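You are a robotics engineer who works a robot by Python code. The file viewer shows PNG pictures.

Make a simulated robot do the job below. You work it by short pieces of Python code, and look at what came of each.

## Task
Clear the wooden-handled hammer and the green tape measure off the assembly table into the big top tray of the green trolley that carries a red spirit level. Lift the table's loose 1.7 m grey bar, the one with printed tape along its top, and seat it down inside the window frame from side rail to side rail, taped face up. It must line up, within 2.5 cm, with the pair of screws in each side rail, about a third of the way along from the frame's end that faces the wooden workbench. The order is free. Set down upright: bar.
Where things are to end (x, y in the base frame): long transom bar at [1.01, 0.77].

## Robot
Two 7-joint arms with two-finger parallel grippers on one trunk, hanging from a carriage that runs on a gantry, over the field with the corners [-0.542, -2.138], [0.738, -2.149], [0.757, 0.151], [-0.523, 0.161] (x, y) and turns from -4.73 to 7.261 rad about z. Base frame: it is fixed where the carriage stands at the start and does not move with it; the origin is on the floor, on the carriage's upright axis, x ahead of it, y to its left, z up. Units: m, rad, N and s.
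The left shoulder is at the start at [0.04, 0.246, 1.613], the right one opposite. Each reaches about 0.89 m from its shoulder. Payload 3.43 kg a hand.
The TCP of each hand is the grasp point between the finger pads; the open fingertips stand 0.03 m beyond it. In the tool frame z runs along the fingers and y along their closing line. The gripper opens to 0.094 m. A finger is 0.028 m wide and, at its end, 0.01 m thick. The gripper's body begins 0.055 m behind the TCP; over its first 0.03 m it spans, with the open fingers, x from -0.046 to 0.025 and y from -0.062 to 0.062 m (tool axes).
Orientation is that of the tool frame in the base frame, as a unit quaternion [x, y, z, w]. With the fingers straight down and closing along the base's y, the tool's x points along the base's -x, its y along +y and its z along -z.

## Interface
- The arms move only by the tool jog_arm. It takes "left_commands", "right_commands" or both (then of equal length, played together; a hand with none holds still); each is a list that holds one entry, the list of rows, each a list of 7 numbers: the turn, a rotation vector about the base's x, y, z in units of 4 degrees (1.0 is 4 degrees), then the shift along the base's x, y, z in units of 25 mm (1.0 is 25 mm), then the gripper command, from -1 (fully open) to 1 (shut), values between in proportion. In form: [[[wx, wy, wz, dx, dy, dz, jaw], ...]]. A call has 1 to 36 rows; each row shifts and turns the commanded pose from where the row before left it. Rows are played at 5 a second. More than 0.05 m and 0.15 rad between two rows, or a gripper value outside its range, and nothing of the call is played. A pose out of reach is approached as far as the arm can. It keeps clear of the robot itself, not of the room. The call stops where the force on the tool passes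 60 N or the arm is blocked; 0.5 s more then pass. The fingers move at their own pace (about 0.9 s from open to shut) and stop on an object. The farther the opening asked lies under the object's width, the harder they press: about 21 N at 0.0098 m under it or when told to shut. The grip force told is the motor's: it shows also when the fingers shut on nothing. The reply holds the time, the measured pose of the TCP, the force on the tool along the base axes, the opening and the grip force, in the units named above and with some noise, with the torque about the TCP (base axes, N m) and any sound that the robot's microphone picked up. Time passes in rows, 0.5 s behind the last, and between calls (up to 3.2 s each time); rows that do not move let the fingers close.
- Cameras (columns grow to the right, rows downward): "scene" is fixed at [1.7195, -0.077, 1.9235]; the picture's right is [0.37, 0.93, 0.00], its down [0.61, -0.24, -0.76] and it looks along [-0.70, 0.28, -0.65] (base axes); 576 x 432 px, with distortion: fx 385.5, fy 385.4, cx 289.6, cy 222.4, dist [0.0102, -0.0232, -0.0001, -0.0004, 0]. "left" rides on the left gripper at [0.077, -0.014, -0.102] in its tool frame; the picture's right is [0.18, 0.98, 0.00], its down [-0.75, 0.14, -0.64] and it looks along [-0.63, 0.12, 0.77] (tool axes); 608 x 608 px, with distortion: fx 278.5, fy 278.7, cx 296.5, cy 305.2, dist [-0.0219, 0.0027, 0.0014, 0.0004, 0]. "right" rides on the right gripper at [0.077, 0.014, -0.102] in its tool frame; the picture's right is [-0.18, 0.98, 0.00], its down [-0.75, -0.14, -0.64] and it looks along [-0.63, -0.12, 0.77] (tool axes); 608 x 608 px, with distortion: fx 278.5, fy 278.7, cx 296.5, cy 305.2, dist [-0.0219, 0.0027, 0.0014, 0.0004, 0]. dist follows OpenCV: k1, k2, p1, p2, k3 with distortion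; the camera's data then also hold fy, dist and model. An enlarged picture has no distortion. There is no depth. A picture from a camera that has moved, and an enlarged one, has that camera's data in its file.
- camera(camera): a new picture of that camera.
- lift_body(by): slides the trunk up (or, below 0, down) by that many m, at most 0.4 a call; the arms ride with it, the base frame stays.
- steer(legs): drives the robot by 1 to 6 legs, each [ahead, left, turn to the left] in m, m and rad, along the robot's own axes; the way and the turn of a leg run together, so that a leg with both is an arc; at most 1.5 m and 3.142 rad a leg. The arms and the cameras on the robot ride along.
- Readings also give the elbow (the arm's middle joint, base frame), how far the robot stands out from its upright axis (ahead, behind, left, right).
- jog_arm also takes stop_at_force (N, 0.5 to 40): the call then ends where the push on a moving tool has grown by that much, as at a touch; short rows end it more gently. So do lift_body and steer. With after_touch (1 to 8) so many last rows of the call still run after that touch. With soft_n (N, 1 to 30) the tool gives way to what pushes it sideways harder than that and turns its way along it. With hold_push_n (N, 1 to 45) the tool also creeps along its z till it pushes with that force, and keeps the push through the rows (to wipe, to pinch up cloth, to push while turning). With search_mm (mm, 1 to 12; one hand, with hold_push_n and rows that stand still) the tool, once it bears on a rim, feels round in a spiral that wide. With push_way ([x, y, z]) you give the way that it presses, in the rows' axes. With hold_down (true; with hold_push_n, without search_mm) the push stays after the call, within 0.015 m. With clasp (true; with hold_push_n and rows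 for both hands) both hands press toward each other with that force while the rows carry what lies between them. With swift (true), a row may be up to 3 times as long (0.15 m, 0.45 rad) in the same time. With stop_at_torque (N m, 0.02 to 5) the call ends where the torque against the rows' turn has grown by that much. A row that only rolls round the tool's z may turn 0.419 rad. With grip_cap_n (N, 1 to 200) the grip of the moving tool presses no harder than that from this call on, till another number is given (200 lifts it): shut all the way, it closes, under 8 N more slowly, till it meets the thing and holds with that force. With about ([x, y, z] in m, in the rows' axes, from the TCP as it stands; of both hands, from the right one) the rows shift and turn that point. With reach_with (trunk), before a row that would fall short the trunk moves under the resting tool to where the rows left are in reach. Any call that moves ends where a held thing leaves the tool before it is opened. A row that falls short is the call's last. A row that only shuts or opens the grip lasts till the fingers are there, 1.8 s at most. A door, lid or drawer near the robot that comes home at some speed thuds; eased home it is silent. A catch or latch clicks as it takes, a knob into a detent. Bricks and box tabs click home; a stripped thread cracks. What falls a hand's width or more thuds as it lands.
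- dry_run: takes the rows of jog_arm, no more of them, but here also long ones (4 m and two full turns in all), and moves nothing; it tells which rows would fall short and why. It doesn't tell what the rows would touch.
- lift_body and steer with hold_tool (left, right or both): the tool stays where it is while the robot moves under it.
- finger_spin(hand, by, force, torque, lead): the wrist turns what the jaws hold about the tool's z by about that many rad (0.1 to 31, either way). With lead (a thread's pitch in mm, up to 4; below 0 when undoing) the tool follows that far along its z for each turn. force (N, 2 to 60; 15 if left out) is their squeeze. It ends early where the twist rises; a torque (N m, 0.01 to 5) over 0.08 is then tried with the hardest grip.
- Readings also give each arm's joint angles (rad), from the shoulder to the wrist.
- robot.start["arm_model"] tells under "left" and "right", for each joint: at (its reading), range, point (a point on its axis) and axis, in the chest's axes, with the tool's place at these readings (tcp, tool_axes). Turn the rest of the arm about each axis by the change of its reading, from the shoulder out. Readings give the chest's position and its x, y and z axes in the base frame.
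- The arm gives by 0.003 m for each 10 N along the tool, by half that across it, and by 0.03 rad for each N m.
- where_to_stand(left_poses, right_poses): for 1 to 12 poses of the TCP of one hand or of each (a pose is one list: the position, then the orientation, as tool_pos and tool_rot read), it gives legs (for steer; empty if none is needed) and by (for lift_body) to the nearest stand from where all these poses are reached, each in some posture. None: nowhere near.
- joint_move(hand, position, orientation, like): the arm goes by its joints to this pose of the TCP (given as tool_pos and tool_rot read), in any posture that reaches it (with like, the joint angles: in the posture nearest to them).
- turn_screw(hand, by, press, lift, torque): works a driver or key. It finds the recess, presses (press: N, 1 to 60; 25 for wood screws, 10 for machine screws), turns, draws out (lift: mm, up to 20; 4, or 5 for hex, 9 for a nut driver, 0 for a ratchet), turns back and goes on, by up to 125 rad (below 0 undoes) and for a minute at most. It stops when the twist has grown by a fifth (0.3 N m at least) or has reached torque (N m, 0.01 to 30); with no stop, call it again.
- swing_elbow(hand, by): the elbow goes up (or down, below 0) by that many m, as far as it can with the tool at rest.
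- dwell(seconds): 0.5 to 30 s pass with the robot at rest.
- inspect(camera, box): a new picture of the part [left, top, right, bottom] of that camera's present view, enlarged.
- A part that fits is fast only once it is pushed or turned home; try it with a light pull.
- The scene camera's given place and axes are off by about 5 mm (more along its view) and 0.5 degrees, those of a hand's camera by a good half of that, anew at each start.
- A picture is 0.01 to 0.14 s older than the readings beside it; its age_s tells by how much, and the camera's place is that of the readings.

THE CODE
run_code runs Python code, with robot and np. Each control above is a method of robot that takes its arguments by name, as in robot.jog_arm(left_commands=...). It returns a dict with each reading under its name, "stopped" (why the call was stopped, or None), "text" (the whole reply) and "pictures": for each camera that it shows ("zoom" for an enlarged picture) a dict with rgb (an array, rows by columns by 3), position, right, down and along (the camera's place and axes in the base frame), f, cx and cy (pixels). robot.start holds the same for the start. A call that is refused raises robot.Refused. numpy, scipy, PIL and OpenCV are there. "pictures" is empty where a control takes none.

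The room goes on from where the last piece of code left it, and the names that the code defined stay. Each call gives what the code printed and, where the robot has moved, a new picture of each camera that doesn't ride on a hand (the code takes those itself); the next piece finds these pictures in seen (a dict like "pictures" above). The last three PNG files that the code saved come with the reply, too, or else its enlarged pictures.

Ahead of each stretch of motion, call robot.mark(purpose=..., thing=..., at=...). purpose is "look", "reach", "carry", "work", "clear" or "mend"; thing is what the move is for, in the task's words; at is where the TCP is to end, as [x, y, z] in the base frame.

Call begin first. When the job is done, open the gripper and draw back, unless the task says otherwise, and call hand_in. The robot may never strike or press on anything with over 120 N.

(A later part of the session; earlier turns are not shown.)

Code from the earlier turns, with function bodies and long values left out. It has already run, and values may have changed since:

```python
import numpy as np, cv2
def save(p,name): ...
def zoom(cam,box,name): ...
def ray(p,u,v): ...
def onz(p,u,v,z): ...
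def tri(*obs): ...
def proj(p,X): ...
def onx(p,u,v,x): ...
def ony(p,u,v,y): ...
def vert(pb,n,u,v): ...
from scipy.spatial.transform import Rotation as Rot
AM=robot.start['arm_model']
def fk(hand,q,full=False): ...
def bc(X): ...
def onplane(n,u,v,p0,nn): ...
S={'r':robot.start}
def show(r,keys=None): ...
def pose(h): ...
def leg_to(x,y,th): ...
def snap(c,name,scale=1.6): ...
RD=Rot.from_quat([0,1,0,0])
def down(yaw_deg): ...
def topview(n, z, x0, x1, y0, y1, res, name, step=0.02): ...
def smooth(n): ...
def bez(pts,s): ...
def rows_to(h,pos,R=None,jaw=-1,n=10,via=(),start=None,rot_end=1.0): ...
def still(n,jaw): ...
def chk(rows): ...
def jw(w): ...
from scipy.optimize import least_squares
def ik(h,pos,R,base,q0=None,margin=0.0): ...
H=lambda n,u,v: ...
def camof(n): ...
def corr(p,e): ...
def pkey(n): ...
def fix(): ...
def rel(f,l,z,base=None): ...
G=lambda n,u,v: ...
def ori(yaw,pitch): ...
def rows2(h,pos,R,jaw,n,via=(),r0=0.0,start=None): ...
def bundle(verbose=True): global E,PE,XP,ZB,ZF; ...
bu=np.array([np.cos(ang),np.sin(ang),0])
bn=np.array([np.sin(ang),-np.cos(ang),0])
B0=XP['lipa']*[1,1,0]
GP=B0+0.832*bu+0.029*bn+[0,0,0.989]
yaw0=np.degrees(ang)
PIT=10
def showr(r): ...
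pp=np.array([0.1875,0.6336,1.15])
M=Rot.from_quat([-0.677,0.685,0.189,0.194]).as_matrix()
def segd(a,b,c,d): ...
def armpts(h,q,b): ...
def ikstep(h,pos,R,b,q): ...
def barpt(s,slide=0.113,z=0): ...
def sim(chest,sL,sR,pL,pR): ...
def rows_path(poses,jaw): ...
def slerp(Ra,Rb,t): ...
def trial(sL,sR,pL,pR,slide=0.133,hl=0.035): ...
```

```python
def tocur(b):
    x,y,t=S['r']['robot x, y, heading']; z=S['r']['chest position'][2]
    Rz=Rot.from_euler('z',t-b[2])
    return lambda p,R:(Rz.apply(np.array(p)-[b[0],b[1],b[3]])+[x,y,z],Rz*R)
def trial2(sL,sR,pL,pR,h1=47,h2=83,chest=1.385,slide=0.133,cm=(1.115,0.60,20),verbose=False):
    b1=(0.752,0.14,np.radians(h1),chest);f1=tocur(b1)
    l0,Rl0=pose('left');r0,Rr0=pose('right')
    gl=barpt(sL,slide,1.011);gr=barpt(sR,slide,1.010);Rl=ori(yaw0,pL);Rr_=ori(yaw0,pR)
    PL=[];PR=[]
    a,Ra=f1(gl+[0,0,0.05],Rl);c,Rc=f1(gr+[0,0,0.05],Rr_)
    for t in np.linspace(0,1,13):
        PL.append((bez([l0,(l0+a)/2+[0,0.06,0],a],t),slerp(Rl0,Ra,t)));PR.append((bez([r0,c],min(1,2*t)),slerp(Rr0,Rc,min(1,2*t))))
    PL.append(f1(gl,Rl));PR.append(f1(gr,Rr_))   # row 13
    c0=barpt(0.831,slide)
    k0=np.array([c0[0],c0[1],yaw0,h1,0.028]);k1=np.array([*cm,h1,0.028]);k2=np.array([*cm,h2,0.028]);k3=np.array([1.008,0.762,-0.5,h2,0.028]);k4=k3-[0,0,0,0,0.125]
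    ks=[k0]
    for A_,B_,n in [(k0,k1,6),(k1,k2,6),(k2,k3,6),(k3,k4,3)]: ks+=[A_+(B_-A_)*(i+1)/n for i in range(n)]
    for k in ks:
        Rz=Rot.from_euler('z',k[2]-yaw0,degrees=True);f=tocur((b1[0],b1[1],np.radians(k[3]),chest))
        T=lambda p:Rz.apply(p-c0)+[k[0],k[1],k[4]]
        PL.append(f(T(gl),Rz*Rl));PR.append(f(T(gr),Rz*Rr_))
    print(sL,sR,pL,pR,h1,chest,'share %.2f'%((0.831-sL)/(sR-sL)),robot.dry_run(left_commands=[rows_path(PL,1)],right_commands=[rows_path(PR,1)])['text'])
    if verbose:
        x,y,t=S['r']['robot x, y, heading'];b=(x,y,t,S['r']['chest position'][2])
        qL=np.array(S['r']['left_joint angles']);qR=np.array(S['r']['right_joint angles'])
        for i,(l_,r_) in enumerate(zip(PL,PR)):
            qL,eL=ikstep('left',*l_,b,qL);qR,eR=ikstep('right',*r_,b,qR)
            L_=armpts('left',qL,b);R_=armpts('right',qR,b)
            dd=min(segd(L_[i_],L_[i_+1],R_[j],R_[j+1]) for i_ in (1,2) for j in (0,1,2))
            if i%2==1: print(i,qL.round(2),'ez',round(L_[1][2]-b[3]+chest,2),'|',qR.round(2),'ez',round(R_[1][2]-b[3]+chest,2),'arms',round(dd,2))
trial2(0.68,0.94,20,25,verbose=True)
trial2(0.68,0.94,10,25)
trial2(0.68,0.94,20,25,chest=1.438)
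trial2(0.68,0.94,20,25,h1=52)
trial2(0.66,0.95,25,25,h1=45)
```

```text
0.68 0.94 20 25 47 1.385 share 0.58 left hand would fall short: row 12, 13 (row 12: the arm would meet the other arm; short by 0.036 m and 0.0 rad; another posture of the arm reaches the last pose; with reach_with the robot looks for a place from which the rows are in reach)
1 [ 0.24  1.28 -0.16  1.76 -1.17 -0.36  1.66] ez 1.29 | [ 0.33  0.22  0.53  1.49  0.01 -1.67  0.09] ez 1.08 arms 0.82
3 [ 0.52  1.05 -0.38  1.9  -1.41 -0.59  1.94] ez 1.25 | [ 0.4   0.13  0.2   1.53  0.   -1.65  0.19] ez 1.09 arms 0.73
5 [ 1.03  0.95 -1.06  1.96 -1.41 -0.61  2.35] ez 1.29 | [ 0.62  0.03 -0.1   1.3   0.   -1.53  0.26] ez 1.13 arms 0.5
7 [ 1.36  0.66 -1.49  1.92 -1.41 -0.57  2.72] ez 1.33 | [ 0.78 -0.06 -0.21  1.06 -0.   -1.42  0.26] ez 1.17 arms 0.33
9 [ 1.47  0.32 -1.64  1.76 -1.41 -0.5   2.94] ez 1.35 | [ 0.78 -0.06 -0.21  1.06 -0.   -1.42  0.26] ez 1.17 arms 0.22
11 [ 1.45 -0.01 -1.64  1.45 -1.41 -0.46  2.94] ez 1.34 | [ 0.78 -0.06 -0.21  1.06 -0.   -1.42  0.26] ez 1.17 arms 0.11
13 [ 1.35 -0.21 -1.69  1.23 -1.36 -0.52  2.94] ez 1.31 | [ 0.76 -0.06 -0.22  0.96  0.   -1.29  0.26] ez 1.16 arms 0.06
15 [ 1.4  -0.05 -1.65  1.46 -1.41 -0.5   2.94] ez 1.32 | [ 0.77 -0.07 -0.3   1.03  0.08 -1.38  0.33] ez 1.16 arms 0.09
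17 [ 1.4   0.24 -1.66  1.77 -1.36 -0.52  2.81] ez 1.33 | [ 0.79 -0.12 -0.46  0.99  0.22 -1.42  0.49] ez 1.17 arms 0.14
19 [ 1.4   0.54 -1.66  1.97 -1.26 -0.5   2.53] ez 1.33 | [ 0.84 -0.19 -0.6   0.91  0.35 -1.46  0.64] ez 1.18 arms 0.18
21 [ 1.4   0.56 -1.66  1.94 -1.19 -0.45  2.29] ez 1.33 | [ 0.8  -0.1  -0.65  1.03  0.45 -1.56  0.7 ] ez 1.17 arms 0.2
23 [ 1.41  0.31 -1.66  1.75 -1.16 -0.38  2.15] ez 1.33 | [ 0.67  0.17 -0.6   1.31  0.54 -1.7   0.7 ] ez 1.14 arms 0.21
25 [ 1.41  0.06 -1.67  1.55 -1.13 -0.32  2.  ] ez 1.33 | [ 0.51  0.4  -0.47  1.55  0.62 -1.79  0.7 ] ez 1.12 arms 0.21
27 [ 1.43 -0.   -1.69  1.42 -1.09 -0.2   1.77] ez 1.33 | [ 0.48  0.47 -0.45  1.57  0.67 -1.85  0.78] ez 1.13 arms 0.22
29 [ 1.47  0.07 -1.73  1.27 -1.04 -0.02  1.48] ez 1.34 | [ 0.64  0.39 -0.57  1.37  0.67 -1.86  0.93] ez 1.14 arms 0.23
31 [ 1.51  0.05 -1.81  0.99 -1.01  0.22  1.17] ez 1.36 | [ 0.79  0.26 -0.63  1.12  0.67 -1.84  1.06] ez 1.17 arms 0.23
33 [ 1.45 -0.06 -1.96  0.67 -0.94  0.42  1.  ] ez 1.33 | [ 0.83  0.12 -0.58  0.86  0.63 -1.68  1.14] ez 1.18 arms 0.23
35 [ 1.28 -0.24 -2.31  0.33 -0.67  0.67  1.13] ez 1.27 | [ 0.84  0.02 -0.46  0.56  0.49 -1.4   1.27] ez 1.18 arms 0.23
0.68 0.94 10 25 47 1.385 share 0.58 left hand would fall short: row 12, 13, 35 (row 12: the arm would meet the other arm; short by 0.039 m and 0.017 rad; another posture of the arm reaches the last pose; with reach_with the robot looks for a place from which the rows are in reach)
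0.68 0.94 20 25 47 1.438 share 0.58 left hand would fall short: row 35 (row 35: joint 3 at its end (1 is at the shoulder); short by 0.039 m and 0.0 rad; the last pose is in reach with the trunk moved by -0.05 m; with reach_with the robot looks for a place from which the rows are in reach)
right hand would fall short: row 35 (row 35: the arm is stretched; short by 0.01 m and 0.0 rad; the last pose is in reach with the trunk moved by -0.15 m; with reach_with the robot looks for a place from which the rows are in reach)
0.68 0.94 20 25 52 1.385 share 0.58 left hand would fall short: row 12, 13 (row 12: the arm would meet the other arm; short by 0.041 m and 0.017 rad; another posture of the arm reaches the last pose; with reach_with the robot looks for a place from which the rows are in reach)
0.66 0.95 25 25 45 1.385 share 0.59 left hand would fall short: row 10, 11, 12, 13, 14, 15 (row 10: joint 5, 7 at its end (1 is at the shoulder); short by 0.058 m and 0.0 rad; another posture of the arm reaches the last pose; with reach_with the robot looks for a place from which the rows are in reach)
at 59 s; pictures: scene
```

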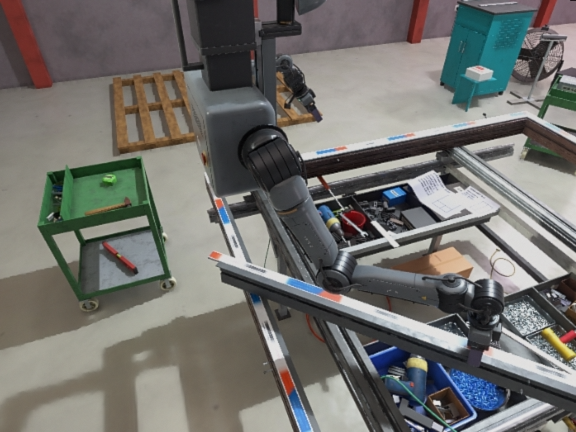

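```python
def iksw(h,pos,R,b,sw,q0):
    # sw: elbow swivel outward from hanging, degrees
    Rb=Rot.from_euler('z',b[2]); p=Rb.inv().apply(np.array(pos)-[b[0],b[1],b[3]]); A=(Rb.inv()*R).as_matrix()
    sg=1 if h=='left' else -1; sh=np.array([0.04,0.2462*sg,0]); w=p-0.19*A[:,2]; ax=(w-sh)/np.linalg.norm(w-sh)
    dn=np.array([0,0,-1.])-ax*(-ax[2]); dn/=np.linalg.norm(dn); e=Rot.from_rotvec(ax*np.radians(sw)*sg).apply(dn); nrm=np.cross(ax,e)
    def f(q):
        t,B,pts=fk(h,q,True); return np.r_[(t-p),0.3*Rot.from_matrix(B@A.T).as_rotvec(),(pts[3]-sh)@nrm]
    s=least_squares(f,q0); return s.x,np.linalg.norm(s.fun)
slide=0.133
for chest,sL,sR,pL,pR in [(1.385,0.67,0.94,15,25),(1.438,0.67,0.94,15,25)]:
    b1=(0.752,0.14,np.radians(48),chest)
    gl=barpt(sL,slide,1.011);gr=barpt(sR,slide,1.010)
    QL={};QR={};q=np.array([0.4,-0.2,-0.6,1.5,0,-1.5,0.8])
    for sw in [0,15,30,45,60]: q,e=iksw('left',gl,ori(yaw0,pL),b1,sw,q);QL[sw]=q;print('L',sw,q.round(2),round(e,4),armpts('left',q,b1)[1].round(3))
    q=np.array([0.76,-0.06,-0.22,0.96,0,-1.29,0.26])
    for sw in [0,30,50,70,90]: q,e=iksw('right',gr,ori(yaw0,pR),b1,sw,q);QR[sw]=q;R_=armpts('right',q,b1);L_=armpts('left',QL[30],b1);print('R',sw,q.round(2),round(e,4),R_[1].round(3),'arms',round(min(segd(L_[i_],L_[i_+1],R_[j],R_[j+1]) for i_ in (1,2) for j in (0,1,2)),3))
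```

```text
L 0 [ 0.67 -0.54 -1.03  0.89  1.93 -1.69 -0.88] 0.0 [0.865 0.34  1.177]
L 15 [ 0.69 -0.41 -1.21  1.03  1.68 -1.84 -0.51] 0.0022 [0.849 0.374 1.162]
L 30 [ 0.84 -0.4  -1.43  0.91  1.91 -2.13 -0.59] 0.0 [0.867 0.395 1.189]
L 45 [ 0.96 -0.4  -1.66  0.83  2.01 -2.4  -0.54] 0.0 [0.879 0.409 1.211]
L 60 [ 1.07 -0.42 -1.89  0.76  2.09 -2.67 -0.47] 0.0 [0.89  0.416 1.234]
R 0 [ 0.74 -0.09 -0.17  0.98  0.22 -1.3   0.03] 0.0 [1.102 0.215 1.157] arms 0.047
R 30 [ 0.85  0.1  -0.38  0.9  -0.63 -1.2   0.96] 0.0 [1.162 0.193 1.184] arms 0.088
R 50 [ 0.98  0.17 -0.61  0.81 -0.88 -1.03  1.33] 0.0 [1.189 0.195 1.218] arms 0.105
R 70 [ 1.1   0.22 -0.9   0.75 -0.99 -0.81  1.59] 0.0 [1.205 0.202 1.251] arms 0.117
R 90 [ 1.23  0.23 -1.23  0.73 -1.02 -0.57  1.83] 0.0 [1.213 0.21  1.282] arms 0.127
L 0 [ 0.45 -0.4  -0.99  1.13  1.17 -1.52 -0.19] 0.0 [0.81  0.339 1.174]
L 15 [ 0.46 -0.25 -0.8   1.29 -0.56 -1.6   1.33] 0.0 [0.783 0.386 1.159]
L 30 [ 0.65 -0.29 -0.8   1.09 -1.28 -1.47  2.05] 0.0 [0.823 0.412 1.197]
L 45 [ 0.78 -0.27 -0.96  1.02 -1.41 -1.28  2.3 ] 0.0 [0.839 0.435 1.223]
L 60 [ 0.9  -0.24 -1.15  1.01 -1.43 -1.07  2.46] 0.0 [0.851 0.455 1.248]
R 0 [ 0.74 -0.09 -0.16  0.84  0.16 -1.15  0.09] 0.0 [1.102 0.214 1.209] arms 0.049
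R 30 [ 0.82  0.08 -0.42  0.79 -0.45 -1.09  0.82] 0.0 [1.152 0.194 1.229] arms 0.085
R 50 [ 0.93  0.14 -0.65  0.71 -0.68 -0.95  1.17] 0.0 [1.176 0.198 1.257] arms 0.102
R 70 [ 1.05  0.17 -0.91  0.64 -0.81 -0.77  1.44] 0.0 [1.189 0.207 1.285] arms 0.115
R 90 [ 1.15  0.17 -1.2   0.59 -0.87 -0.56  1.68] 0.0 [1.194 0.218 1.31 ] arms 0.124
at 59 s; pictures: none, as the robot has not moved
```

```python
def armpts(h,q,b):
    t,A,pts=fk(h,q,True); return Rot.from_euler('z',b[2]).apply(np.vstack([pts[[1,3,4,5]],t]))+[b[0],b[1],b[3]]
def armd(qL,qR,b):
    L_=armpts('left',qL,b);R_=armpts('right',qR,b)
    return min(segd(L_[i],L_[i+1],R_[j],R_[j+1]) for i in (1,2,3) for j in (0,1,2,3))
def ikj(h,pos,R,b,j5,q0):
    Rb=Rot.from_euler('z',b[2]); p=Rb.inv().apply(np.array(pos)-[b[0],b[1],b[3]]); A=(Rb.inv()*R).as_matrix()
    def f(q):
        t,B=fk(h,q); return np.r_[(t-p),0.3*Rot.from_matrix(B@A.T).as_rotvec(),0.3*(q[4]-j5)]
    s=least_squares(f,q0); return s.x,np.linalg.norm(s.fun)
for hd,chest in [(90,1.438),(90,1.48),(78,1.438)]:
  b=(0.7485,0.1293,np.radians(hd),chest)
  for sL in [0.36,0.40]:
    q=np.array([0,-0.2,-1.5,1.7,0,-1.3,0.8])
    for j5 in [0,-0.4,-0.8,-1.1]:
        q,e=ikj('left',barpt(sL,0.133,1.011),ori(yaw0,33),b,j5,q); a=armpts('left',q,b); print(hd,chest,sL,q.round(2),round(e,3),'elb',a[1].round(2),'wr',a[3].round(2))
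for sL in [0.36,0.40,0.44]:
    r=robot.where_to_stand(left_poses=[[*barpt(sL,0.133,z),*ori(yaw0,33).as_quat()] for z in (1.011,1.045)],right_poses=[[*barpt(1.10,0.133,z),*ori(yaw0,25).as_quat()] for z in (1.011,1.045)]); print(sL,r['text'])
```

```text
90 1.438 0.36 [ 0.56 -0.21 -2.14  1.88 -0.   -1.65  1.48] 0.0 elb [0.6  0.33 1.15] wr [0.87 0.09 1.17]
90 1.438 0.36 [ 0.5  -0.19 -2.03  1.87 -0.4  -1.66  1.74] 0.0 elb [0.59 0.31 1.14] wr [0.87 0.09 1.17]
90 1.438 0.36 [ 0.42 -0.19 -1.93  1.84 -0.8  -1.68  2.01] 0.0 elb [0.6  0.29 1.13] wr [0.87 0.09 1.17]
90 1.438 0.36 [ 0.34 -0.21 -1.85  1.8  -1.1  -1.71  2.21] 0.0 elb [0.6  0.27 1.13] wr [0.87 0.09 1.17]
90 1.438 0.4 [ 0.53 -0.21 -2.05  1.81  0.   -1.6   1.37] 0.0 elb [0.6  0.32 1.15] wr [0.9  0.12 1.17]
90 1.438 0.4 [ 0.5  -0.21 -1.95  1.79 -0.4  -1.6   1.67] 0.0 elb [0.6  0.31 1.15] wr [0.9  0.12 1.17]
90 1.438 0.4 [ 0.45 -0.24 -1.87  1.76 -0.8  -1.61  1.97] 0.0 elb [0.61 0.3  1.14] wr [0.9  0.12 1.17]
90 1.438 0.4 [ 0.41 -0.27 -1.82  1.71 -1.1  -1.62  2.2 ] 0.0 elb [0.62 0.29 1.14] wr [0.9  0.12 1.17]
90 1.48 0.36 [ 0.57 -0.22 -2.21  1.78 -0.   -1.56  1.55] 0.0 elb [0.6  0.33 1.2 ] wr [0.87 0.09 1.17]
90 1.48 0.36 [ 0.55 -0.22 -2.13  1.77 -0.4  -1.56  1.86] 0.0 elb [0.6  0.33 1.2 ] wr [0.87 0.09 1.17]
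90 1.48 0.36 [ 0.52 -0.25 -2.06  1.73 -0.8  -1.56  2.18] 0.0 elb [0.61 0.32 1.19] wr [0.87 0.09 1.17]
90 1.48 0.36 [ 0.49 -0.29 -2.02  1.69 -1.1  -1.56  2.44] 0.0 elb [0.63 0.31 1.2 ] wr [0.87 0.09 1.17]
90 1.48 0.4 [ 0.54 -0.22 -2.11  1.71 -0.   -1.5   1.45] 0.0 elb [0.6  0.32 1.19] wr [0.9  0.12 1.17]
90 1.48 0.4 [ 0.55 -0.24 -2.05  1.69 -0.4  -1.49  1.79] 0.0 elb [0.61 0.33 1.2 ] wr [0.9  0.12 1.17]
90 1.48 0.4 [ 0.56 -0.3  -2.01  1.65 -0.8  -1.48  2.15] 0.0 elb [0.63 0.33 1.21] wr [0.9  0.12 1.17]
90 1.48 0.4 [ 0.58 -0.37 -2.01  1.6  -1.1  -1.44  2.46] 0.0 elb [0.65 0.33 1.22] wr [0.9  0.12 1.17]
78 1.438 0.36 [ 0.57 -0.17 -2.08  1.88  0.   -1.73  1.6 ] 0.0 elb [0.63 0.36 1.15] wr [0.87 0.09 1.17]
78 1.438 0.36 [ 0.49 -0.15 -1.96  1.87 -0.4  -1.74  1.84] 0.0 elb [0.62 0.35 1.14] wr [0.87 0.09 1.17]
78 1.438 0.36 [ 0.39 -0.15 -1.84  1.84 -0.8  -1.77  2.09] 0.0 elb [0.62 0.32 1.13] wr [0.87 0.09 1.17]
78 1.438 0.36 [ 0.3  -0.16 -1.74  1.8  -1.1  -1.81  2.26] 0.0 elb [0.62 0.29 1.12] wr [0.87 0.09 1.17]
78 1.438 0.4 [ 0.56 -0.17 -1.99  1.82 -0.   -1.67  1.5 ] 0.0 elb [0.63 0.36 1.15] wr [0.9  0.12 1.17]
78 1.438 0.4 [ 0.5  -0.16 -1.88  1.81 -0.4  -1.67  1.77] 0.0 elb [0.63 0.35 1.14] wr [0.9  0.12 1.17]
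78 1.438 0.4 [ 0.43 -0.18 -1.77  1.77 -0.8  -1.7   2.04] 0.0 elb [0.63 0.33 1.14] wr [0.9  0.12 1.17]
78 1.438 0.4 [ 0.36 -0.2  -1.69  1.73 -1.1  -1.73  2.24] 0.0 elb [0.64 0.31 1.13] wr [0.9  0.12 1.17]
0.36 legs: [[0.021, -0.0055, 0.0], [0.0, 0.0, 0.262]]
by: 0.0
0.4 legs: [[0.021, -0.0055, 0.0], [0.0, 0.0, 0.524]]
by: 0.0
0.44 legs: [[0.021, -0.0055, 0.0], [0.0, 0.0, 1.047]]
by: -0.1
at 59 s; pictures: scene
```

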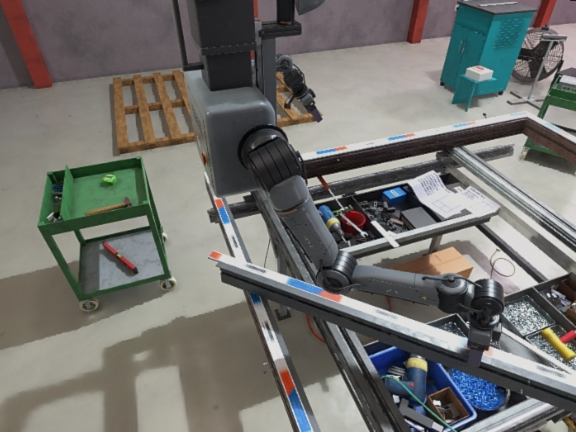

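```python
print('rack',tri(H('r12',15,452),H('r13',10,690)),[onz('zr_farrail',110,345,z) for z in (0.85,0.7,0.55)],[np.linalg.norm(onz('zr_farrail',75,422,z)-onz('zr_farrail',128,438,z)) for z in (0.85,0.7,0.55)])
def U(yaw): a=np.radians(yaw); return np.array([np.cos(a),np.sin(a),0]),np.array([np.sin(a),-np.cos(a),0])
def slidepose(yaw,keep=0.055):
    C=barpt(0.05,0.0035); u,n_=U(yaw)
    sc=0.05+(1.805-(C-0.03*n_)[0])/u[0]; sl=1.617-keep-sc
    return C+(0.831-0.05-sl)*u,sl
def trial3(yaw,Y,sL,sR,pL,pR,chest=1.375,verbose=False):
    c0,sl=slidepose(yaw);u,n_=U(yaw)
    b1=(0.748,c0[1]-Y,np.pi/2,chest);f1=tocur(b1)
    l0,Rl0=pose('left');r0,Rr0=pose('right')
    gl=c0+(sL-0.831)*u+[0,0,1.011];gr=c0+(sR-0.831)*u+[0,0,1.011];Rl=ori(yaw,pL);Rr_=ori(yaw,pR)
    PL=[];PR=[]
    a,Ra=f1(gl+[0,0,0.05],Rl);c,Rc=f1(gr+[0,0,0.05],Rr_)
    for t in np.linspace(0,1,13):
        PL.append((bez([l0,(l0+a)/2+[0,0.08,0],a],t),slerp(Rl0,Ra,t)));PR.append((bez([r0,c],t),slerp(Rr0,Rc,t)))
    PL.append(f1(gl,Rl));PR.append(f1(gr,Rr_))   # row 13
    k0=np.array([c0[0],c0[1]+0.14-b1[1],yaw,0.028]);k3=np.array([1.008,0.762,-0.5,0.028]);k4=k3-[0,0,0,0.125]
    ks=[k0]
    for A_,B_,n in [(k0,k3,10),(k3,k4,4)]: ks+=[A_+(B_-A_)*(i+1)/n for i in range(n)]
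    f=tocur((0.748,0.14,np.pi/2,chest))
    for k in ks:
        Rz=Rot.from_euler('z',k[2]-yaw,degrees=True)
        T=lambda p:Rz.apply(p-c0)+[k[0],k[1],k[3]]
        PL.append(f(T(gl),Rz*Rl));PR.append(f(T(gr),Rz*Rr_))
    print(yaw,Y,sL,sR,pL,pR,chest,c0,round(sl,3),'share %.2f'%((0.831-sL)/(sR-sL)),robot.dry_run(left_commands=[rows_path(PL,1)],right_commands=[rows_path(PR,1)])['text'])
    if verbose:
        x,y,t=S['r']['robot x, y, heading'];b=(x,y,t,S['r']['chest position'][2])
        qL=np.array(S['r']['left_joint angles']);qR=np.array(S['r']['right_joint angles'])
        for i,(l_,r_) in enumerate(zip(PL,PR)):
            qL,eL=ikstep('left',*l_,b,qL);qR,eR=ikstep('right',*r_,b,qR)
            L_=armpts('left',qL,b);R_=armpts('right',qR,b)
            if i%2==0 and i>8: print(i,qL.round(2),'ez',round(L_[1][2]-b[3]+chest,2),'|',qR.round(2),'ez',round(R_[1][2]-b[3]+chest,2),'arms',round(armd(qL,qR,b),2))
trial3(29,0.46,0.50,1.09,15,20,verbose=True)
trial3(29,0.46,0.46,1.09,0,20)
trial3(29,0.46,0.46,1.09,10,20)
trial3(33,0.46,0.46,1.09,10,20)
trial3(33,0.46,0.48,1.09,20,20)
trial3(25,0.48,0.50,1.08,10,15)
```

```text
rack (array([2.3648, 0.2207, 0.6792]), [0.0011, 0.0011]) [array([1.9484, 0.4085, 0.85  ]), array([2.2218, 0.3764, 0.7   ]), array([2.4952, 0.3444, 0.55  ])] [np.float64(0.027757580114251282), np.float64(0.039125935923685906), np.float64(0.05049429173312071)]
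29 0.46 0.5 1.09 15 20 1.375 [1.1802 0.2378 0.    ] 0.366 share 0.56 every row is in reach
10 [ 1.42  0.28 -1.59  2.1  -1.41 -0.42  2.44] ez 1.32 | [ 0.62  0.47  0.36  1.11  0.15 -1.57  0.32] ez 1.15 arms 0.39
12 [ 1.42 -0.1  -1.62  1.86 -1.4  -0.36  2.42] ez 1.32 | [ 0.7   0.5   0.28  1.03  0.17 -1.55  0.37] ez 1.17 arms 0.27
14 [ 1.39 -0.1  -1.67  1.83 -1.36 -0.39  2.39] ez 1.31 | [ 0.69  0.49  0.29  0.99  0.17 -1.5   0.38] ez 1.17 arms 0.27
16 [ 1.41  0.11 -1.65  1.83 -1.28 -0.31  2.07] ez 1.32 | [ 0.69  0.48  0.2   1.    0.25 -1.53  0.48] ez 1.17 arms 0.34
18 [ 1.44  0.25 -1.65  1.74 -1.22 -0.2   1.75] ez 1.33 | [ 0.7   0.46  0.11  1.    0.33 -1.57  0.58] ez 1.17 arms 0.41
20 [ 1.47  0.32 -1.67  1.57 -1.18 -0.06  1.43] ez 1.34 | [ 0.72  0.45  0.01  1.01  0.4  -1.62  0.68] ez 1.17 arms 0.46
22 [ 1.51  0.31 -1.73  1.32 -1.15  0.1   1.12] ez 1.35 | [ 0.74  0.43 -0.09  1.01  0.47 -1.67  0.79] ez 1.17 arms 0.49
24 [ 1.55  0.19 -1.85  0.92 -1.14  0.34  0.79] ez 1.36 | [ 0.76  0.41 -0.18  1.    0.54 -1.73  0.9 ] ez 1.17 arms 0.51
26 [ 1.45  0.13 -1.9   0.8  -1.05  0.35  0.75] ez 1.32 | [ 0.74  0.35 -0.12  0.86  0.51 -1.55  0.92] ez 1.16 arms 0.51
28 [ 1.34  0.03 -2.    0.58 -0.96  0.42  0.7 ] ez 1.28 | [ 0.77  0.3  -0.06  0.64  0.43 -1.35  0.99] ez 1.16 arms 0.51
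29 0.46 0.46 1.09 0 20 1.375 [1.1802 0.2378 0.    ] 0.366 share 0.59 every row is in reach
29 0.46 0.46 1.09 10 20 1.375 [1.1802 0.2378 0.    ] 0.366 share 0.59 every row is in reach
33 0.46 0.46 1.09 10 20 1.375 [1.2083 0.2905 0.    ] 0.315 share 0.59 every row is in reach
33 0.46 0.48 1.09 20 20 1.375 [1.2083 0.2905 0.    ] 0.315 share 0.58 every row is in reach
25 0.48 0.5 1.08 10 15 1.375 [1.1552 0.1942 0.    ] 0.408 share 0.57 every row is in reach
at 59 s; pictures: scene
```

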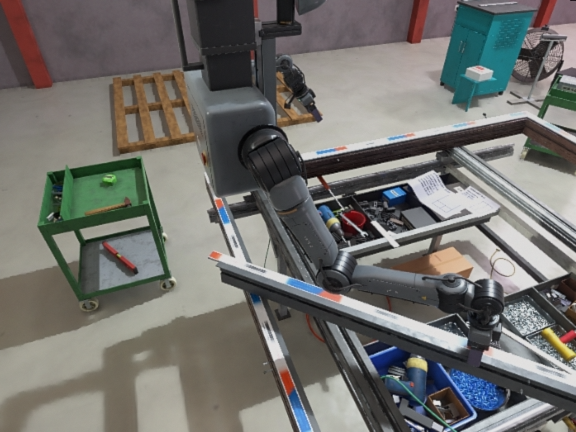

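```python
YAW1=31.0
cS,sl=slidepose(YAW1); u1,n1=U(YAW1); print(cS,sl)
r0,Rr0=pose('right'); Cp=barpt(0.05,0.0035)
def swingpose(a,d,dz=0):
    Rz=Rot.from_euler('z',(YAW1-yaw0)*a,degrees=True)
    return (Rz.apply(r0-Cp-d*bu)+Cp+[0,0,dz],Rz*Rr0)
PS=[swingpose(a,0) for a in np.linspace(0,1,6)]+[swingpose(1,sl*t) for t in np.linspace(0.1,1,10)]
print(robot.dry_run(right_commands=[rows_path(PS,1)])['text'])
b=(0.7485,0.1293,1.571,1.438);q=np.array(S['r']['right_joint angles'])
for p_ in PS:
    q,e=ikstep('right',*p_,b,q);print(p_[0].round(3),q.round(2),round(e,3),armpts('right',q,b)[1].round(3))
```

```text
[1.1939 0.2629 0.    ] 0.3419765397384573
right hand would fall short: row 10, 11, 12, 13, 14, 15 (row 10: the arm would meet the robot's body; short by 0.032 m and 0.0 rad; another posture of the arm reaches the last pose; with reach_with the robot looks for a place from which the rows are in reach)
[1.376 0.587 1.014] [ 0.34  0.3   0.67  1.36  0.01 -1.64  0.06] 0.0 [1.115 0.297 1.146]
[1.402 0.56  1.014] [ 0.31  0.32  0.74  1.37  0.01 -1.64  0.04] 0.0 [1.121 0.288 1.145]
[1.426 0.532 1.014] [ 0.29  0.34  0.81  1.37  0.01 -1.64  0.02] 0.0 [1.128 0.28  1.145]
[1.448 0.502 1.014] [ 0.27  0.35  0.88  1.37  0.01 -1.65 -0.  ] 0.0 [1.134 0.271 1.145]
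[1.47  0.472 1.014] [ 0.25  0.37  0.96  1.37  0.01 -1.64 -0.03] 0.0 [1.141 0.262 1.145]
[1.489 0.441 1.014] [ 0.23  0.39  1.03  1.37  0.   -1.64 -0.05] 0.0 [1.147 0.253 1.146]
[1.46  0.423 1.014] [ 0.17  0.3   1.05  1.52  0.01 -1.69 -0.05] 0.0 [1.12  0.238 1.129]
[1.431 0.405 1.014] [ 0.12  0.21  1.06  1.65  0.01 -1.72 -0.05] 0.0 [1.092 0.223 1.117]
[1.401 0.388 1.014] [ 0.07  0.13  1.08  1.78  0.01 -1.75 -0.06] 0.0 [1.065 0.208 1.107]
[1.372 0.37  1.014] [ 0.03  0.04  1.08  1.89  0.01 -1.77 -0.06] 0.0 [1.036 0.192 1.101]
[1.343 0.353 1.014] [-0.02 -0.05  1.09  2.    0.01 -1.78 -0.07] 0.0 [1.006 0.177 1.098]
[1.314 0.335 1.014] [-0.06 -0.14  1.09  2.1   0.01 -1.78 -0.08] 0.0 [0.976 0.162 1.098]
[1.284 0.317 1.014] [-0.11 -0.23  1.09  2.19  0.01 -1.77 -0.08] 0.0 [0.944 0.147 1.102]
[1.255 0.3   1.014] [-0.15 -0.33  1.09  2.28  0.   -1.74 -0.1 ] 0.0 [0.91  0.133 1.11 ]
[1.226 0.282 1.014] [-0.35 -0.34  0.89  2.35  0.34 -1.71 -0.23] 0.0 [0.904 0.075 1.124]
[1.196 0.264 1.014] [-0.52 -0.34  0.71  2.42  0.6  -1.67 -0.32] 0.0 [0.901 0.028 1.143]
at 59 s; pictures: scene
```

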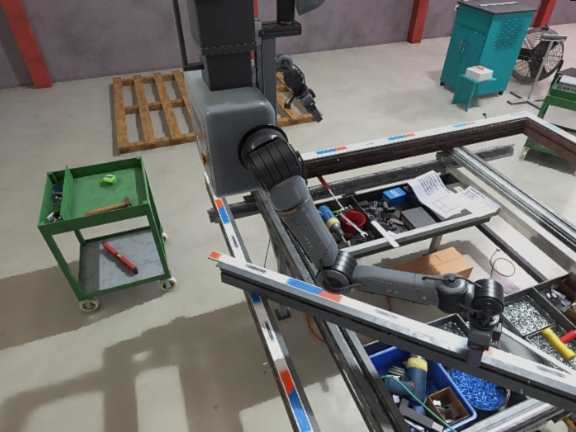

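```python
PS=[swingpose(a,0) for a in np.linspace(0,1,6)]+[swingpose(1,0.115*t) for t in np.linspace(0.25,1,4)]
for yb in np.linspace(0.08,-0.19,6): PS.append(tocur((0.748,yb,np.pi/2,1.4374))(*swingpose(1,0.115)))
for d_ in np.linspace(0.14,sl,8): PS.append(tocur((0.748,-0.19,np.pi/2,1.4374))(*swingpose(1,d_)))
t_=robot.dry_run(right_commands=[rows_path(PS,1)])['text']; print(t_)
if 'every row' in t_:
    robot.mark(purpose='mend',thing='grey bar',at=[float(v) for v in swingpose(1,sl)[0]])
    P1=[swingpose(0,0),swingpose(0.01,0,-0.001),swingpose(0.035,0,-0.0012),swingpose(0.065,0,-0.0012),swingpose(0.09,0,-0.0012),swingpose(0.10,0,-0.0012)]
    showr(robot.jog_arm(right_commands=[rows_path(P1,1)]))
    snap('right','r19',1.5); zoom('scene',[205,240,265,285],'z_be19'); zoom('scene',[440,300,530,385],'z_grip19')
```

```text
every row is in reach
stopped: None t 60.0
  right_tool_pos [1.3893, 0.5761, 1.0154]
  right_tool_rot [-0.373, 0.924, 0.032, 0.076]
  right_ft_force [-3.4, -0.1, -13.9]
  right_ft_torque [0.08, 0.09, 0.28]
  right_grip_width 0.0581
  right_grip_force 21.0
  right_joint angles [0.337, 0.312, 0.714, 1.356, 0.0, -1.642, 0.033]
  right_elbow [1.1195, 0.2959, 1.1465]
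  right joints allow a turn about the tool's z of [4.189, -4.363]
  chest position [0.7476, 0.129, 1.4374]
z_be19 (435, 576, 3) {'position': array([ 1.7195, -0.077 ,  1.9235]), 'right': array([0.3657, 0.9307, 0.    ]), 'down': array([ 0.6084, -0.239 , -0.7568]), 'along': array([-0.7044,  0.2767, -0.6536]), 'f': 3704.8, 'cx': 812.3, 'cy': -167.7, 'age_s': 0.024}
z_grip19 (435, 576, 3) {'position': array([ 1.7195, -0.077 ,  1.9235]), 'right': array([0.3657, 0.9307, 0.    ]), 'down': array([ 0.6084, -0.239 , -0.7568]), 'along': array([-0.7044,  0.2767, -0.6536]), 'f': 1963.4, 'cx': -708.8, 'cy': -395.4, 'age_s': 0.024}
at 60 s; pictures: scene, r19.png, z_be19.png, z_grip19.png
```

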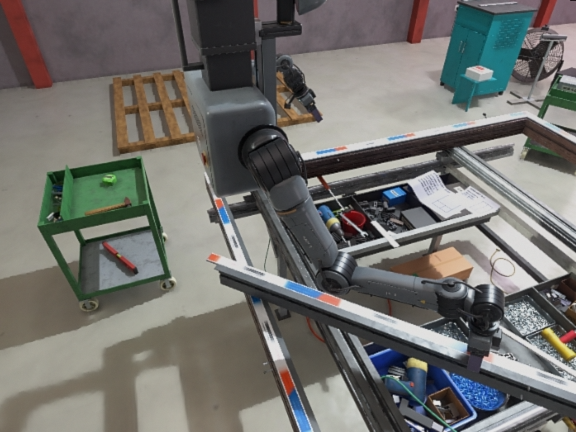

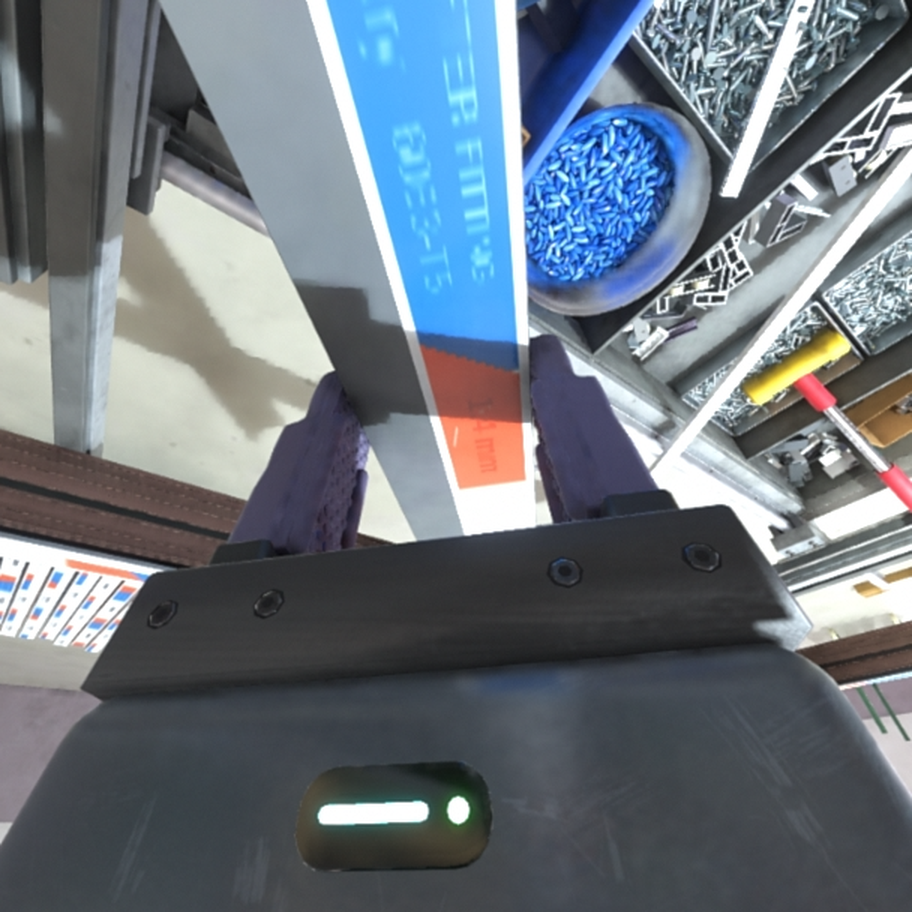

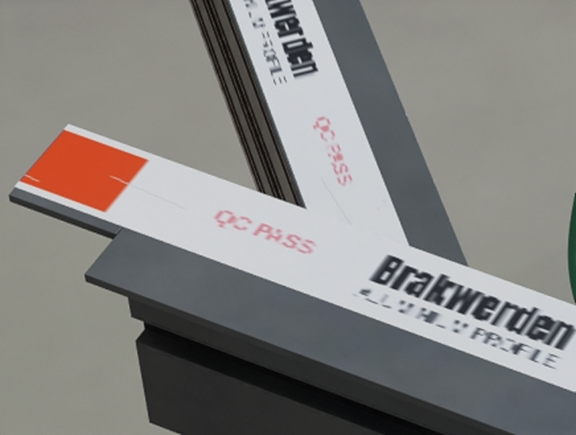

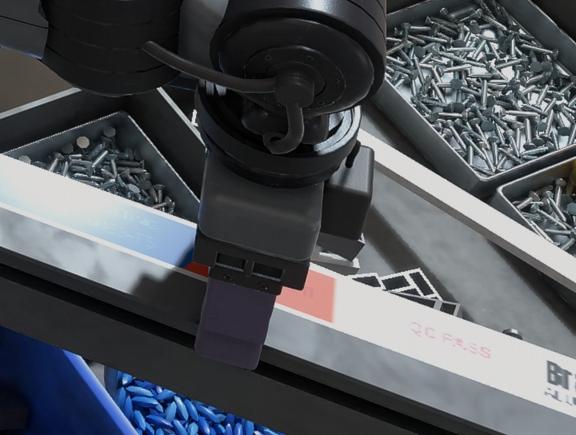

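```python
sa=np.r_[0.10+0.90*smooth(14),np.ones(8)]; sd=np.r_[np.zeros(12),0.115*smooth(10)]
P2=[swingpose(a,d_,-0.0012-0.0005*min(1,i/3)) for i,(a,d_) in enumerate(zip(sa,sd))]
Rr=rows_path(P2,1); print(chk(Rr))
showr(robot.jog_arm(right_commands=[Rr]))
print(P2[-1][0],P2[-1][1].as_quat())
snap('right','r20',1.5); zoom('scene',[200,225,320,315],'z_be20')
```

```text
(22, np.float64(0.0206), np.float64(0.0263))
stopped: None t 64.8
  right_tool_pos [1.3904, 0.3841, 1.0199]
  right_tool_rot [-0.266, 0.96, 0.024, 0.085]
  right_ft_force [2.7, 2.2, -10.6]
  right_ft_torque [0.2, -0.08, -0.06]
  right_grip_width 0.0578
  right_grip_force 21.4
  right_joint angles [0.077, 0.089, 1.108, 1.829, -0.068, -1.768, -0.016]
  right_elbow [1.0514, 0.2112, 1.1067]
  right joints allow a turn about the tool's z of [3.84, 0.0]
  chest position [0.7494, 0.1303, 1.4368]
[1.3909 0.3814 1.0126] [-0.2667  0.9601  0.0205  0.082 ]
z_be20 (435, 576, 3) {'position': array([ 1.7195, -0.077 ,  1.9235]), 'right': array([0.3657, 0.9307, 0.    ]), 'down': array([ 0.6084, -0.239 , -0.7568]), 'along': array([-0.7044,  0.2767, -0.6536]), 'f': 1851.1, 'cx': 430.0, 'cy': -11.2, 'age_s': 0.022}
at 65 s; pictures: scene, r20.png, z_be20.png
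```

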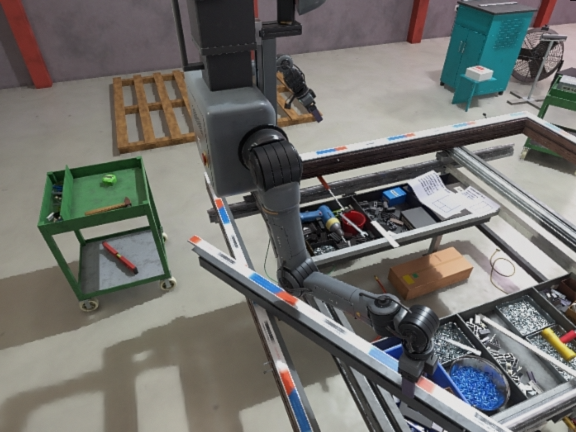

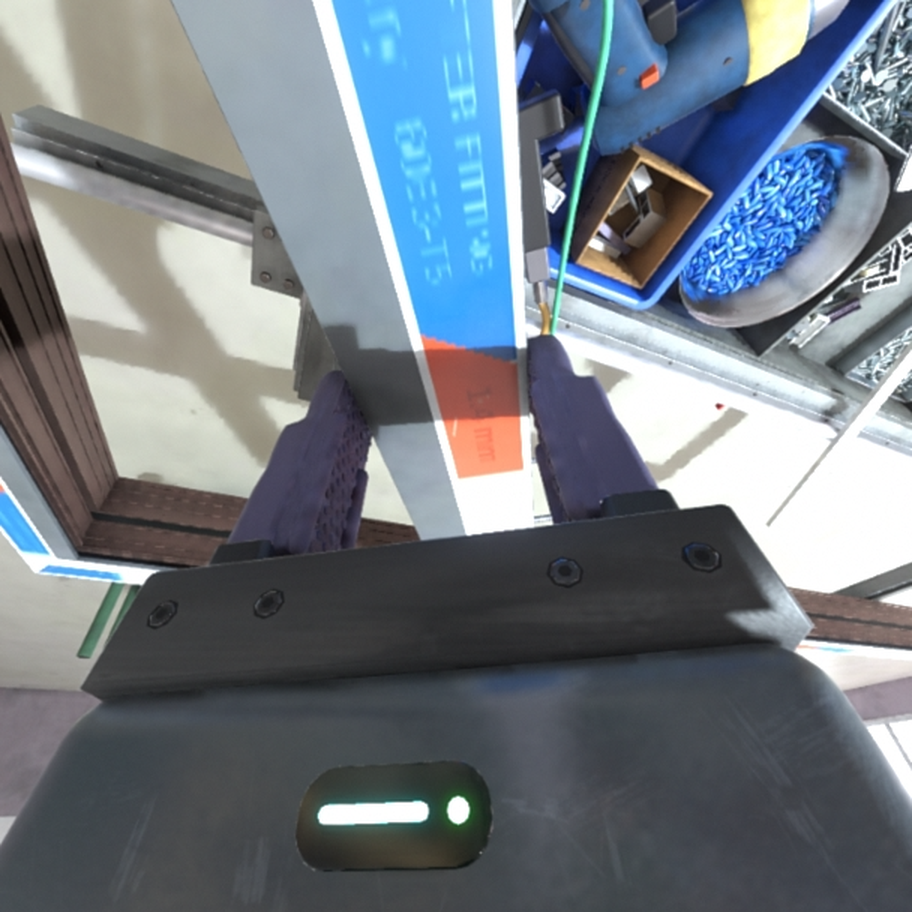

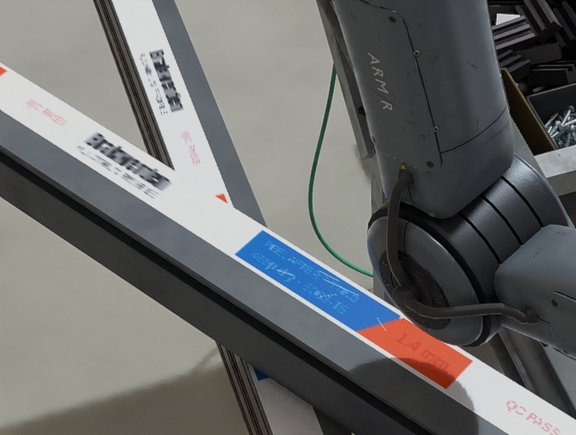

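```python
fix()
pa=onz(*G('r20',523,469),ZB);pb=onz(*G('r20',458,478),ZB);e0=onz(*G('r20',171,0),ZB);e1=onz(*G('r20',419,541),ZB);e2=onz(*G('r20',512,0),ZB)
qa=onz('z_be20',267,229,ZB);qb=onz('z_be20',235,254,ZB)
print(pa,pb,qa,qb,np.linalg.norm((pa+pb-qa-qb)/2))
dv=(pa+pb-qa-qb)/2; YAW1=np.degrees(np.arctan2(dv[1],dv[0])); u1,n1=U(YAW1); print(YAW1,np.degrees(np.arctan2(*(e1-e0)[[1,0]])))
O1=(pa+pb)/2-0.8843*u1-0.0175*n1; O1[2]=0
print('edges n',(e0-O1)@n1,(e1-O1)@n1,(e2-O1)@n1,'tcp',(pose('right')[0]-O1)@u1,(pose('right')[0]-O1)@n1)
SR=1.09;PRT=22
GR=O1+SR*u1+0.029*n1+[0,0,1.0105]; print(GR)
# commanded pose so far
CR=(P2[-1][0]+ (GP+[0,0,0.033]-r0), Rot.from_euler('z',31-yaw0,degrees=True)*ori(yaw0,PIT)); print('cmd',CR[0])
Rr=still(2,jw(0.085))+rows_to('right',GR,ori(YAW1,PRT),jw(0.085),12,via=[CR[0]+0.06*u1+[0,0,0.025],GR-0.03*u1+[0,0,0.035]],start=CR)
print(chk(Rr),robot.dry_run(right_commands=[Rr+rows_to('right',GR-0.23*u1+[0,0,0.004],None,1,8,start=(GR,RD))])['text'])
```

```text
[1.4199 0.432  0.9969] [1.4338 0.4088 0.9969] [0.9065 0.1265 0.9969] [0.92   0.1004 0.9969] 0.598349384923363
30.867850059596538 30.556978765619057
edges n 0.05789317959780495 0.05893648097712517 0.0007390349855187232 tcp 0.8343565470858519 0.02997108156394513
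[1.6093 0.5161 1.0105]
cmd [1.3914 0.3831 1.0203]
(14, np.float64(0.0455), np.float64(0.03)) every row is in reach
at 65 s; pictures: scene
```

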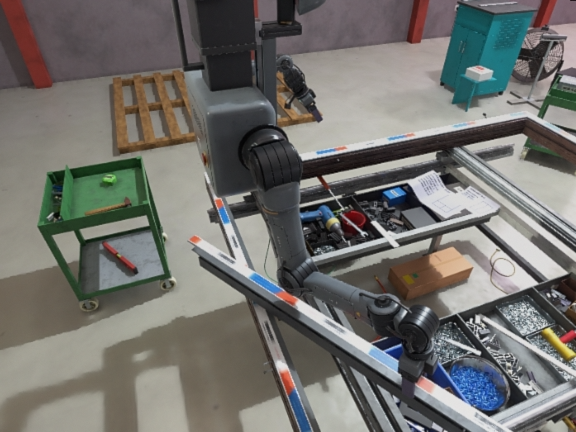

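```python
robot.mark(purpose='mend',thing='grey bar',at=[float(v) for v in GR])
showr(robot.jog_arm(right_commands=[still(1,jw(0.085))+Rr+still(4,1)]))
snap('right','r21',1.5); zoom('scene',[180,220,300,310],'z_be21')
```

```text
stopped: None t 70.4
  right_tool_pos [1.6091, 0.5147, 1.0095]
  right_tool_rot [-0.261, 0.947, 0.052, 0.183]
  right_ft_force [1.0, -3.1, 0.3]
  right_mean force [0.85, -2.85, 0.3]
  right_ft_torque [0.06, 0.03, 0.16]
  right_grip_width 0.0578
  right_grip_force 20.8
  right_joint angles [0.504, 0.721, 0.871, 0.66, -0.04, -1.129, 0.007]
  right_elbow [1.239, 0.3021, 1.2388]
  right joints allow a turn about the tool's z of [4.014, -4.014]
  chest position [0.7498, 0.13, 1.4368]
z_be21 (435, 576, 3) {'position': array([ 1.7195, -0.077 ,  1.9235]), 'right': array([0.3657, 0.9307, 0.    ]), 'down': array([ 0.6084, -0.239 , -0.7568]), 'along': array([-0.7044,  0.2767, -0.6536]), 'f': 1852.4, 'cx': 525.9, 'cy': 12.8, 'age_s': 0.035}
at 70 s; pictures: scene, r21.png, z_be21.png
```

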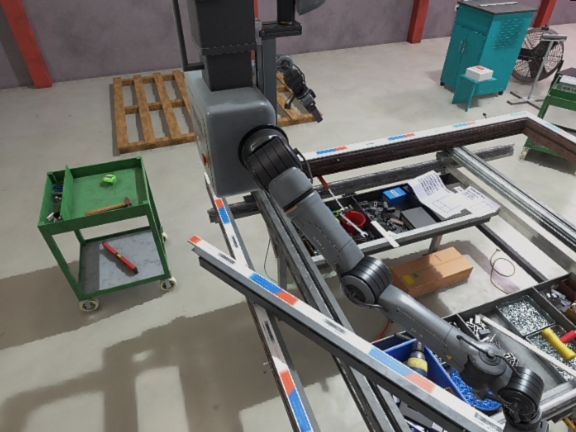

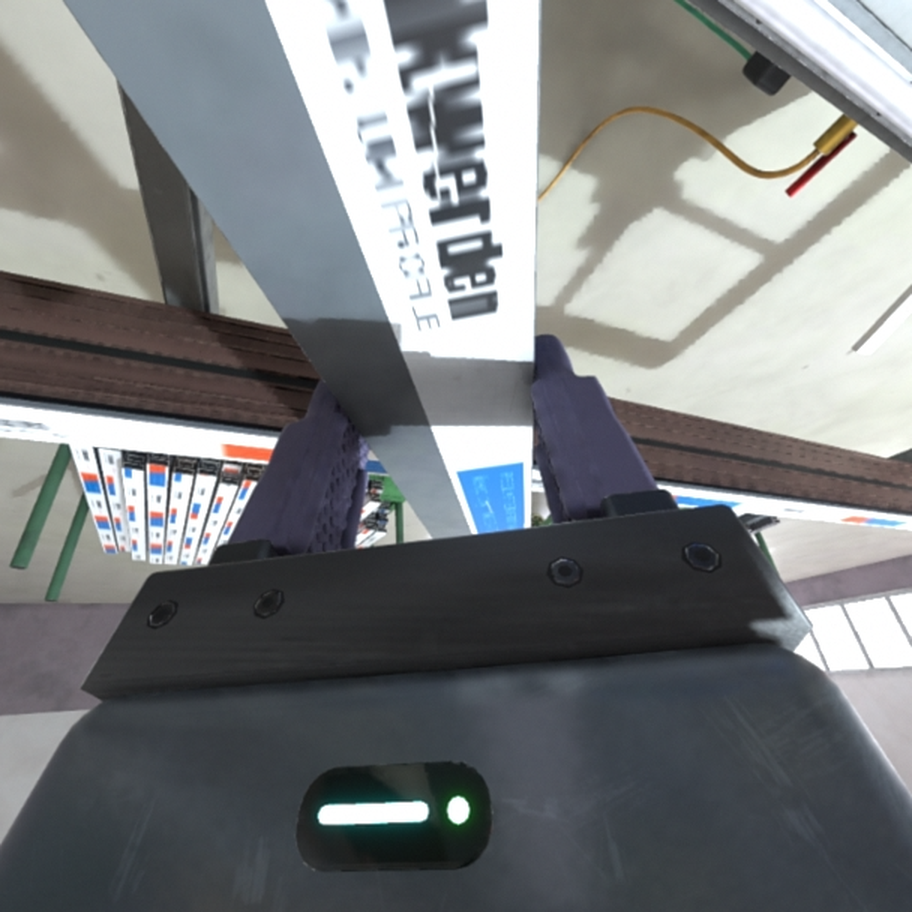

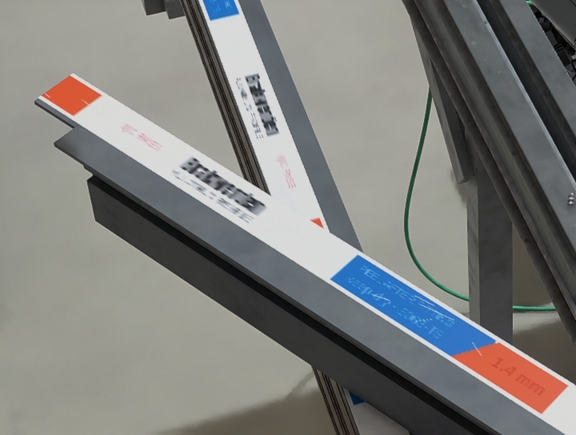

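```python
zoom('right',[0,160,200,320],'zr_farrail2'); zoom('right',[400,240,608,380],'zr_farrail3'); fix()
print('blue',[((onz(*G('r21',u,v),ZB)-O1)@np.array([u1,n1]).T) for u,v in [(523,462),(456,471)]],O1)
SLD=1.617-0.055-(1.805-O1[0])/u1[0]; print(SLD)
GR2=GR-SLD*u1+[0,0,0.004]
Rr=rows_to('right',GR2,None,1,16,via=[GR-0.02*u1+[0,0,0.004]],start=(GR,RD)); print(chk(Rr))
robot.mark(purpose='carry',thing='grey bar',at=[float(v) for v in GR2])
showr(robot.jog_arm(right_commands=[Rr]))
snap('right','r22',1.5)
```

```text
zr_farrail2 (608, 608, 3) {'position': array([1.5083, 0.4716, 1.0758]), 'right': array([-0.3569,  0.9314,  0.0707]), 'down': array([0.4691, 0.1132, 0.8758]), 'along': array([ 0.8078,  0.3459, -0.4774]), 'f': 811.3, 'cx': 889.9, 'cy': 500.9, 'age_s': 0.017}
zr_farrail3 (608, 608, 3) {'position': array([1.5083, 0.4716, 1.0758]), 'right': array([-0.3569,  0.9314,  0.0707]), 'down': array([0.4691, 0.1132, 0.8758]), 'along': array([ 0.8078,  0.3459, -0.4774]), 'f': 786.1, 'cx': -293.0, 'cy': 291.7, 'age_s': 0.017}
blue [array([1.1383, 0.0031]), array([1.1379, 0.0303])] [ 0.6589 -0.0182  0.    ]
0.22671086585793976
(16, np.float64(0.0293), np.float64(0.0))
stopped: None t 73.9
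  right_tool_pos [1.4158, 0.4003, 1.0095]
  right_tool_rot [-0.259, 0.947, 0.051, 0.183]
  right_ft_force [2.7, 1.6, -8.6]
  right_ft_torque [0.13, -0.03, -0.02]
  right_grip_width 0.0578
  right_grip_force 20.8
  right_joint angles [0.058, 0.056, 1.105, 1.815, -0.068, -1.51, -0.005]
  right_elbow [1.0401, 0.2028, 1.1026]
  right joints allow a turn about the tool's z of [4.363, -4.189]
  chest position [0.7493, 0.1302, 1.4367]
at 74 s; pictures: scene, zr_farrail2.png, zr_farrail3.png, r22.png
```

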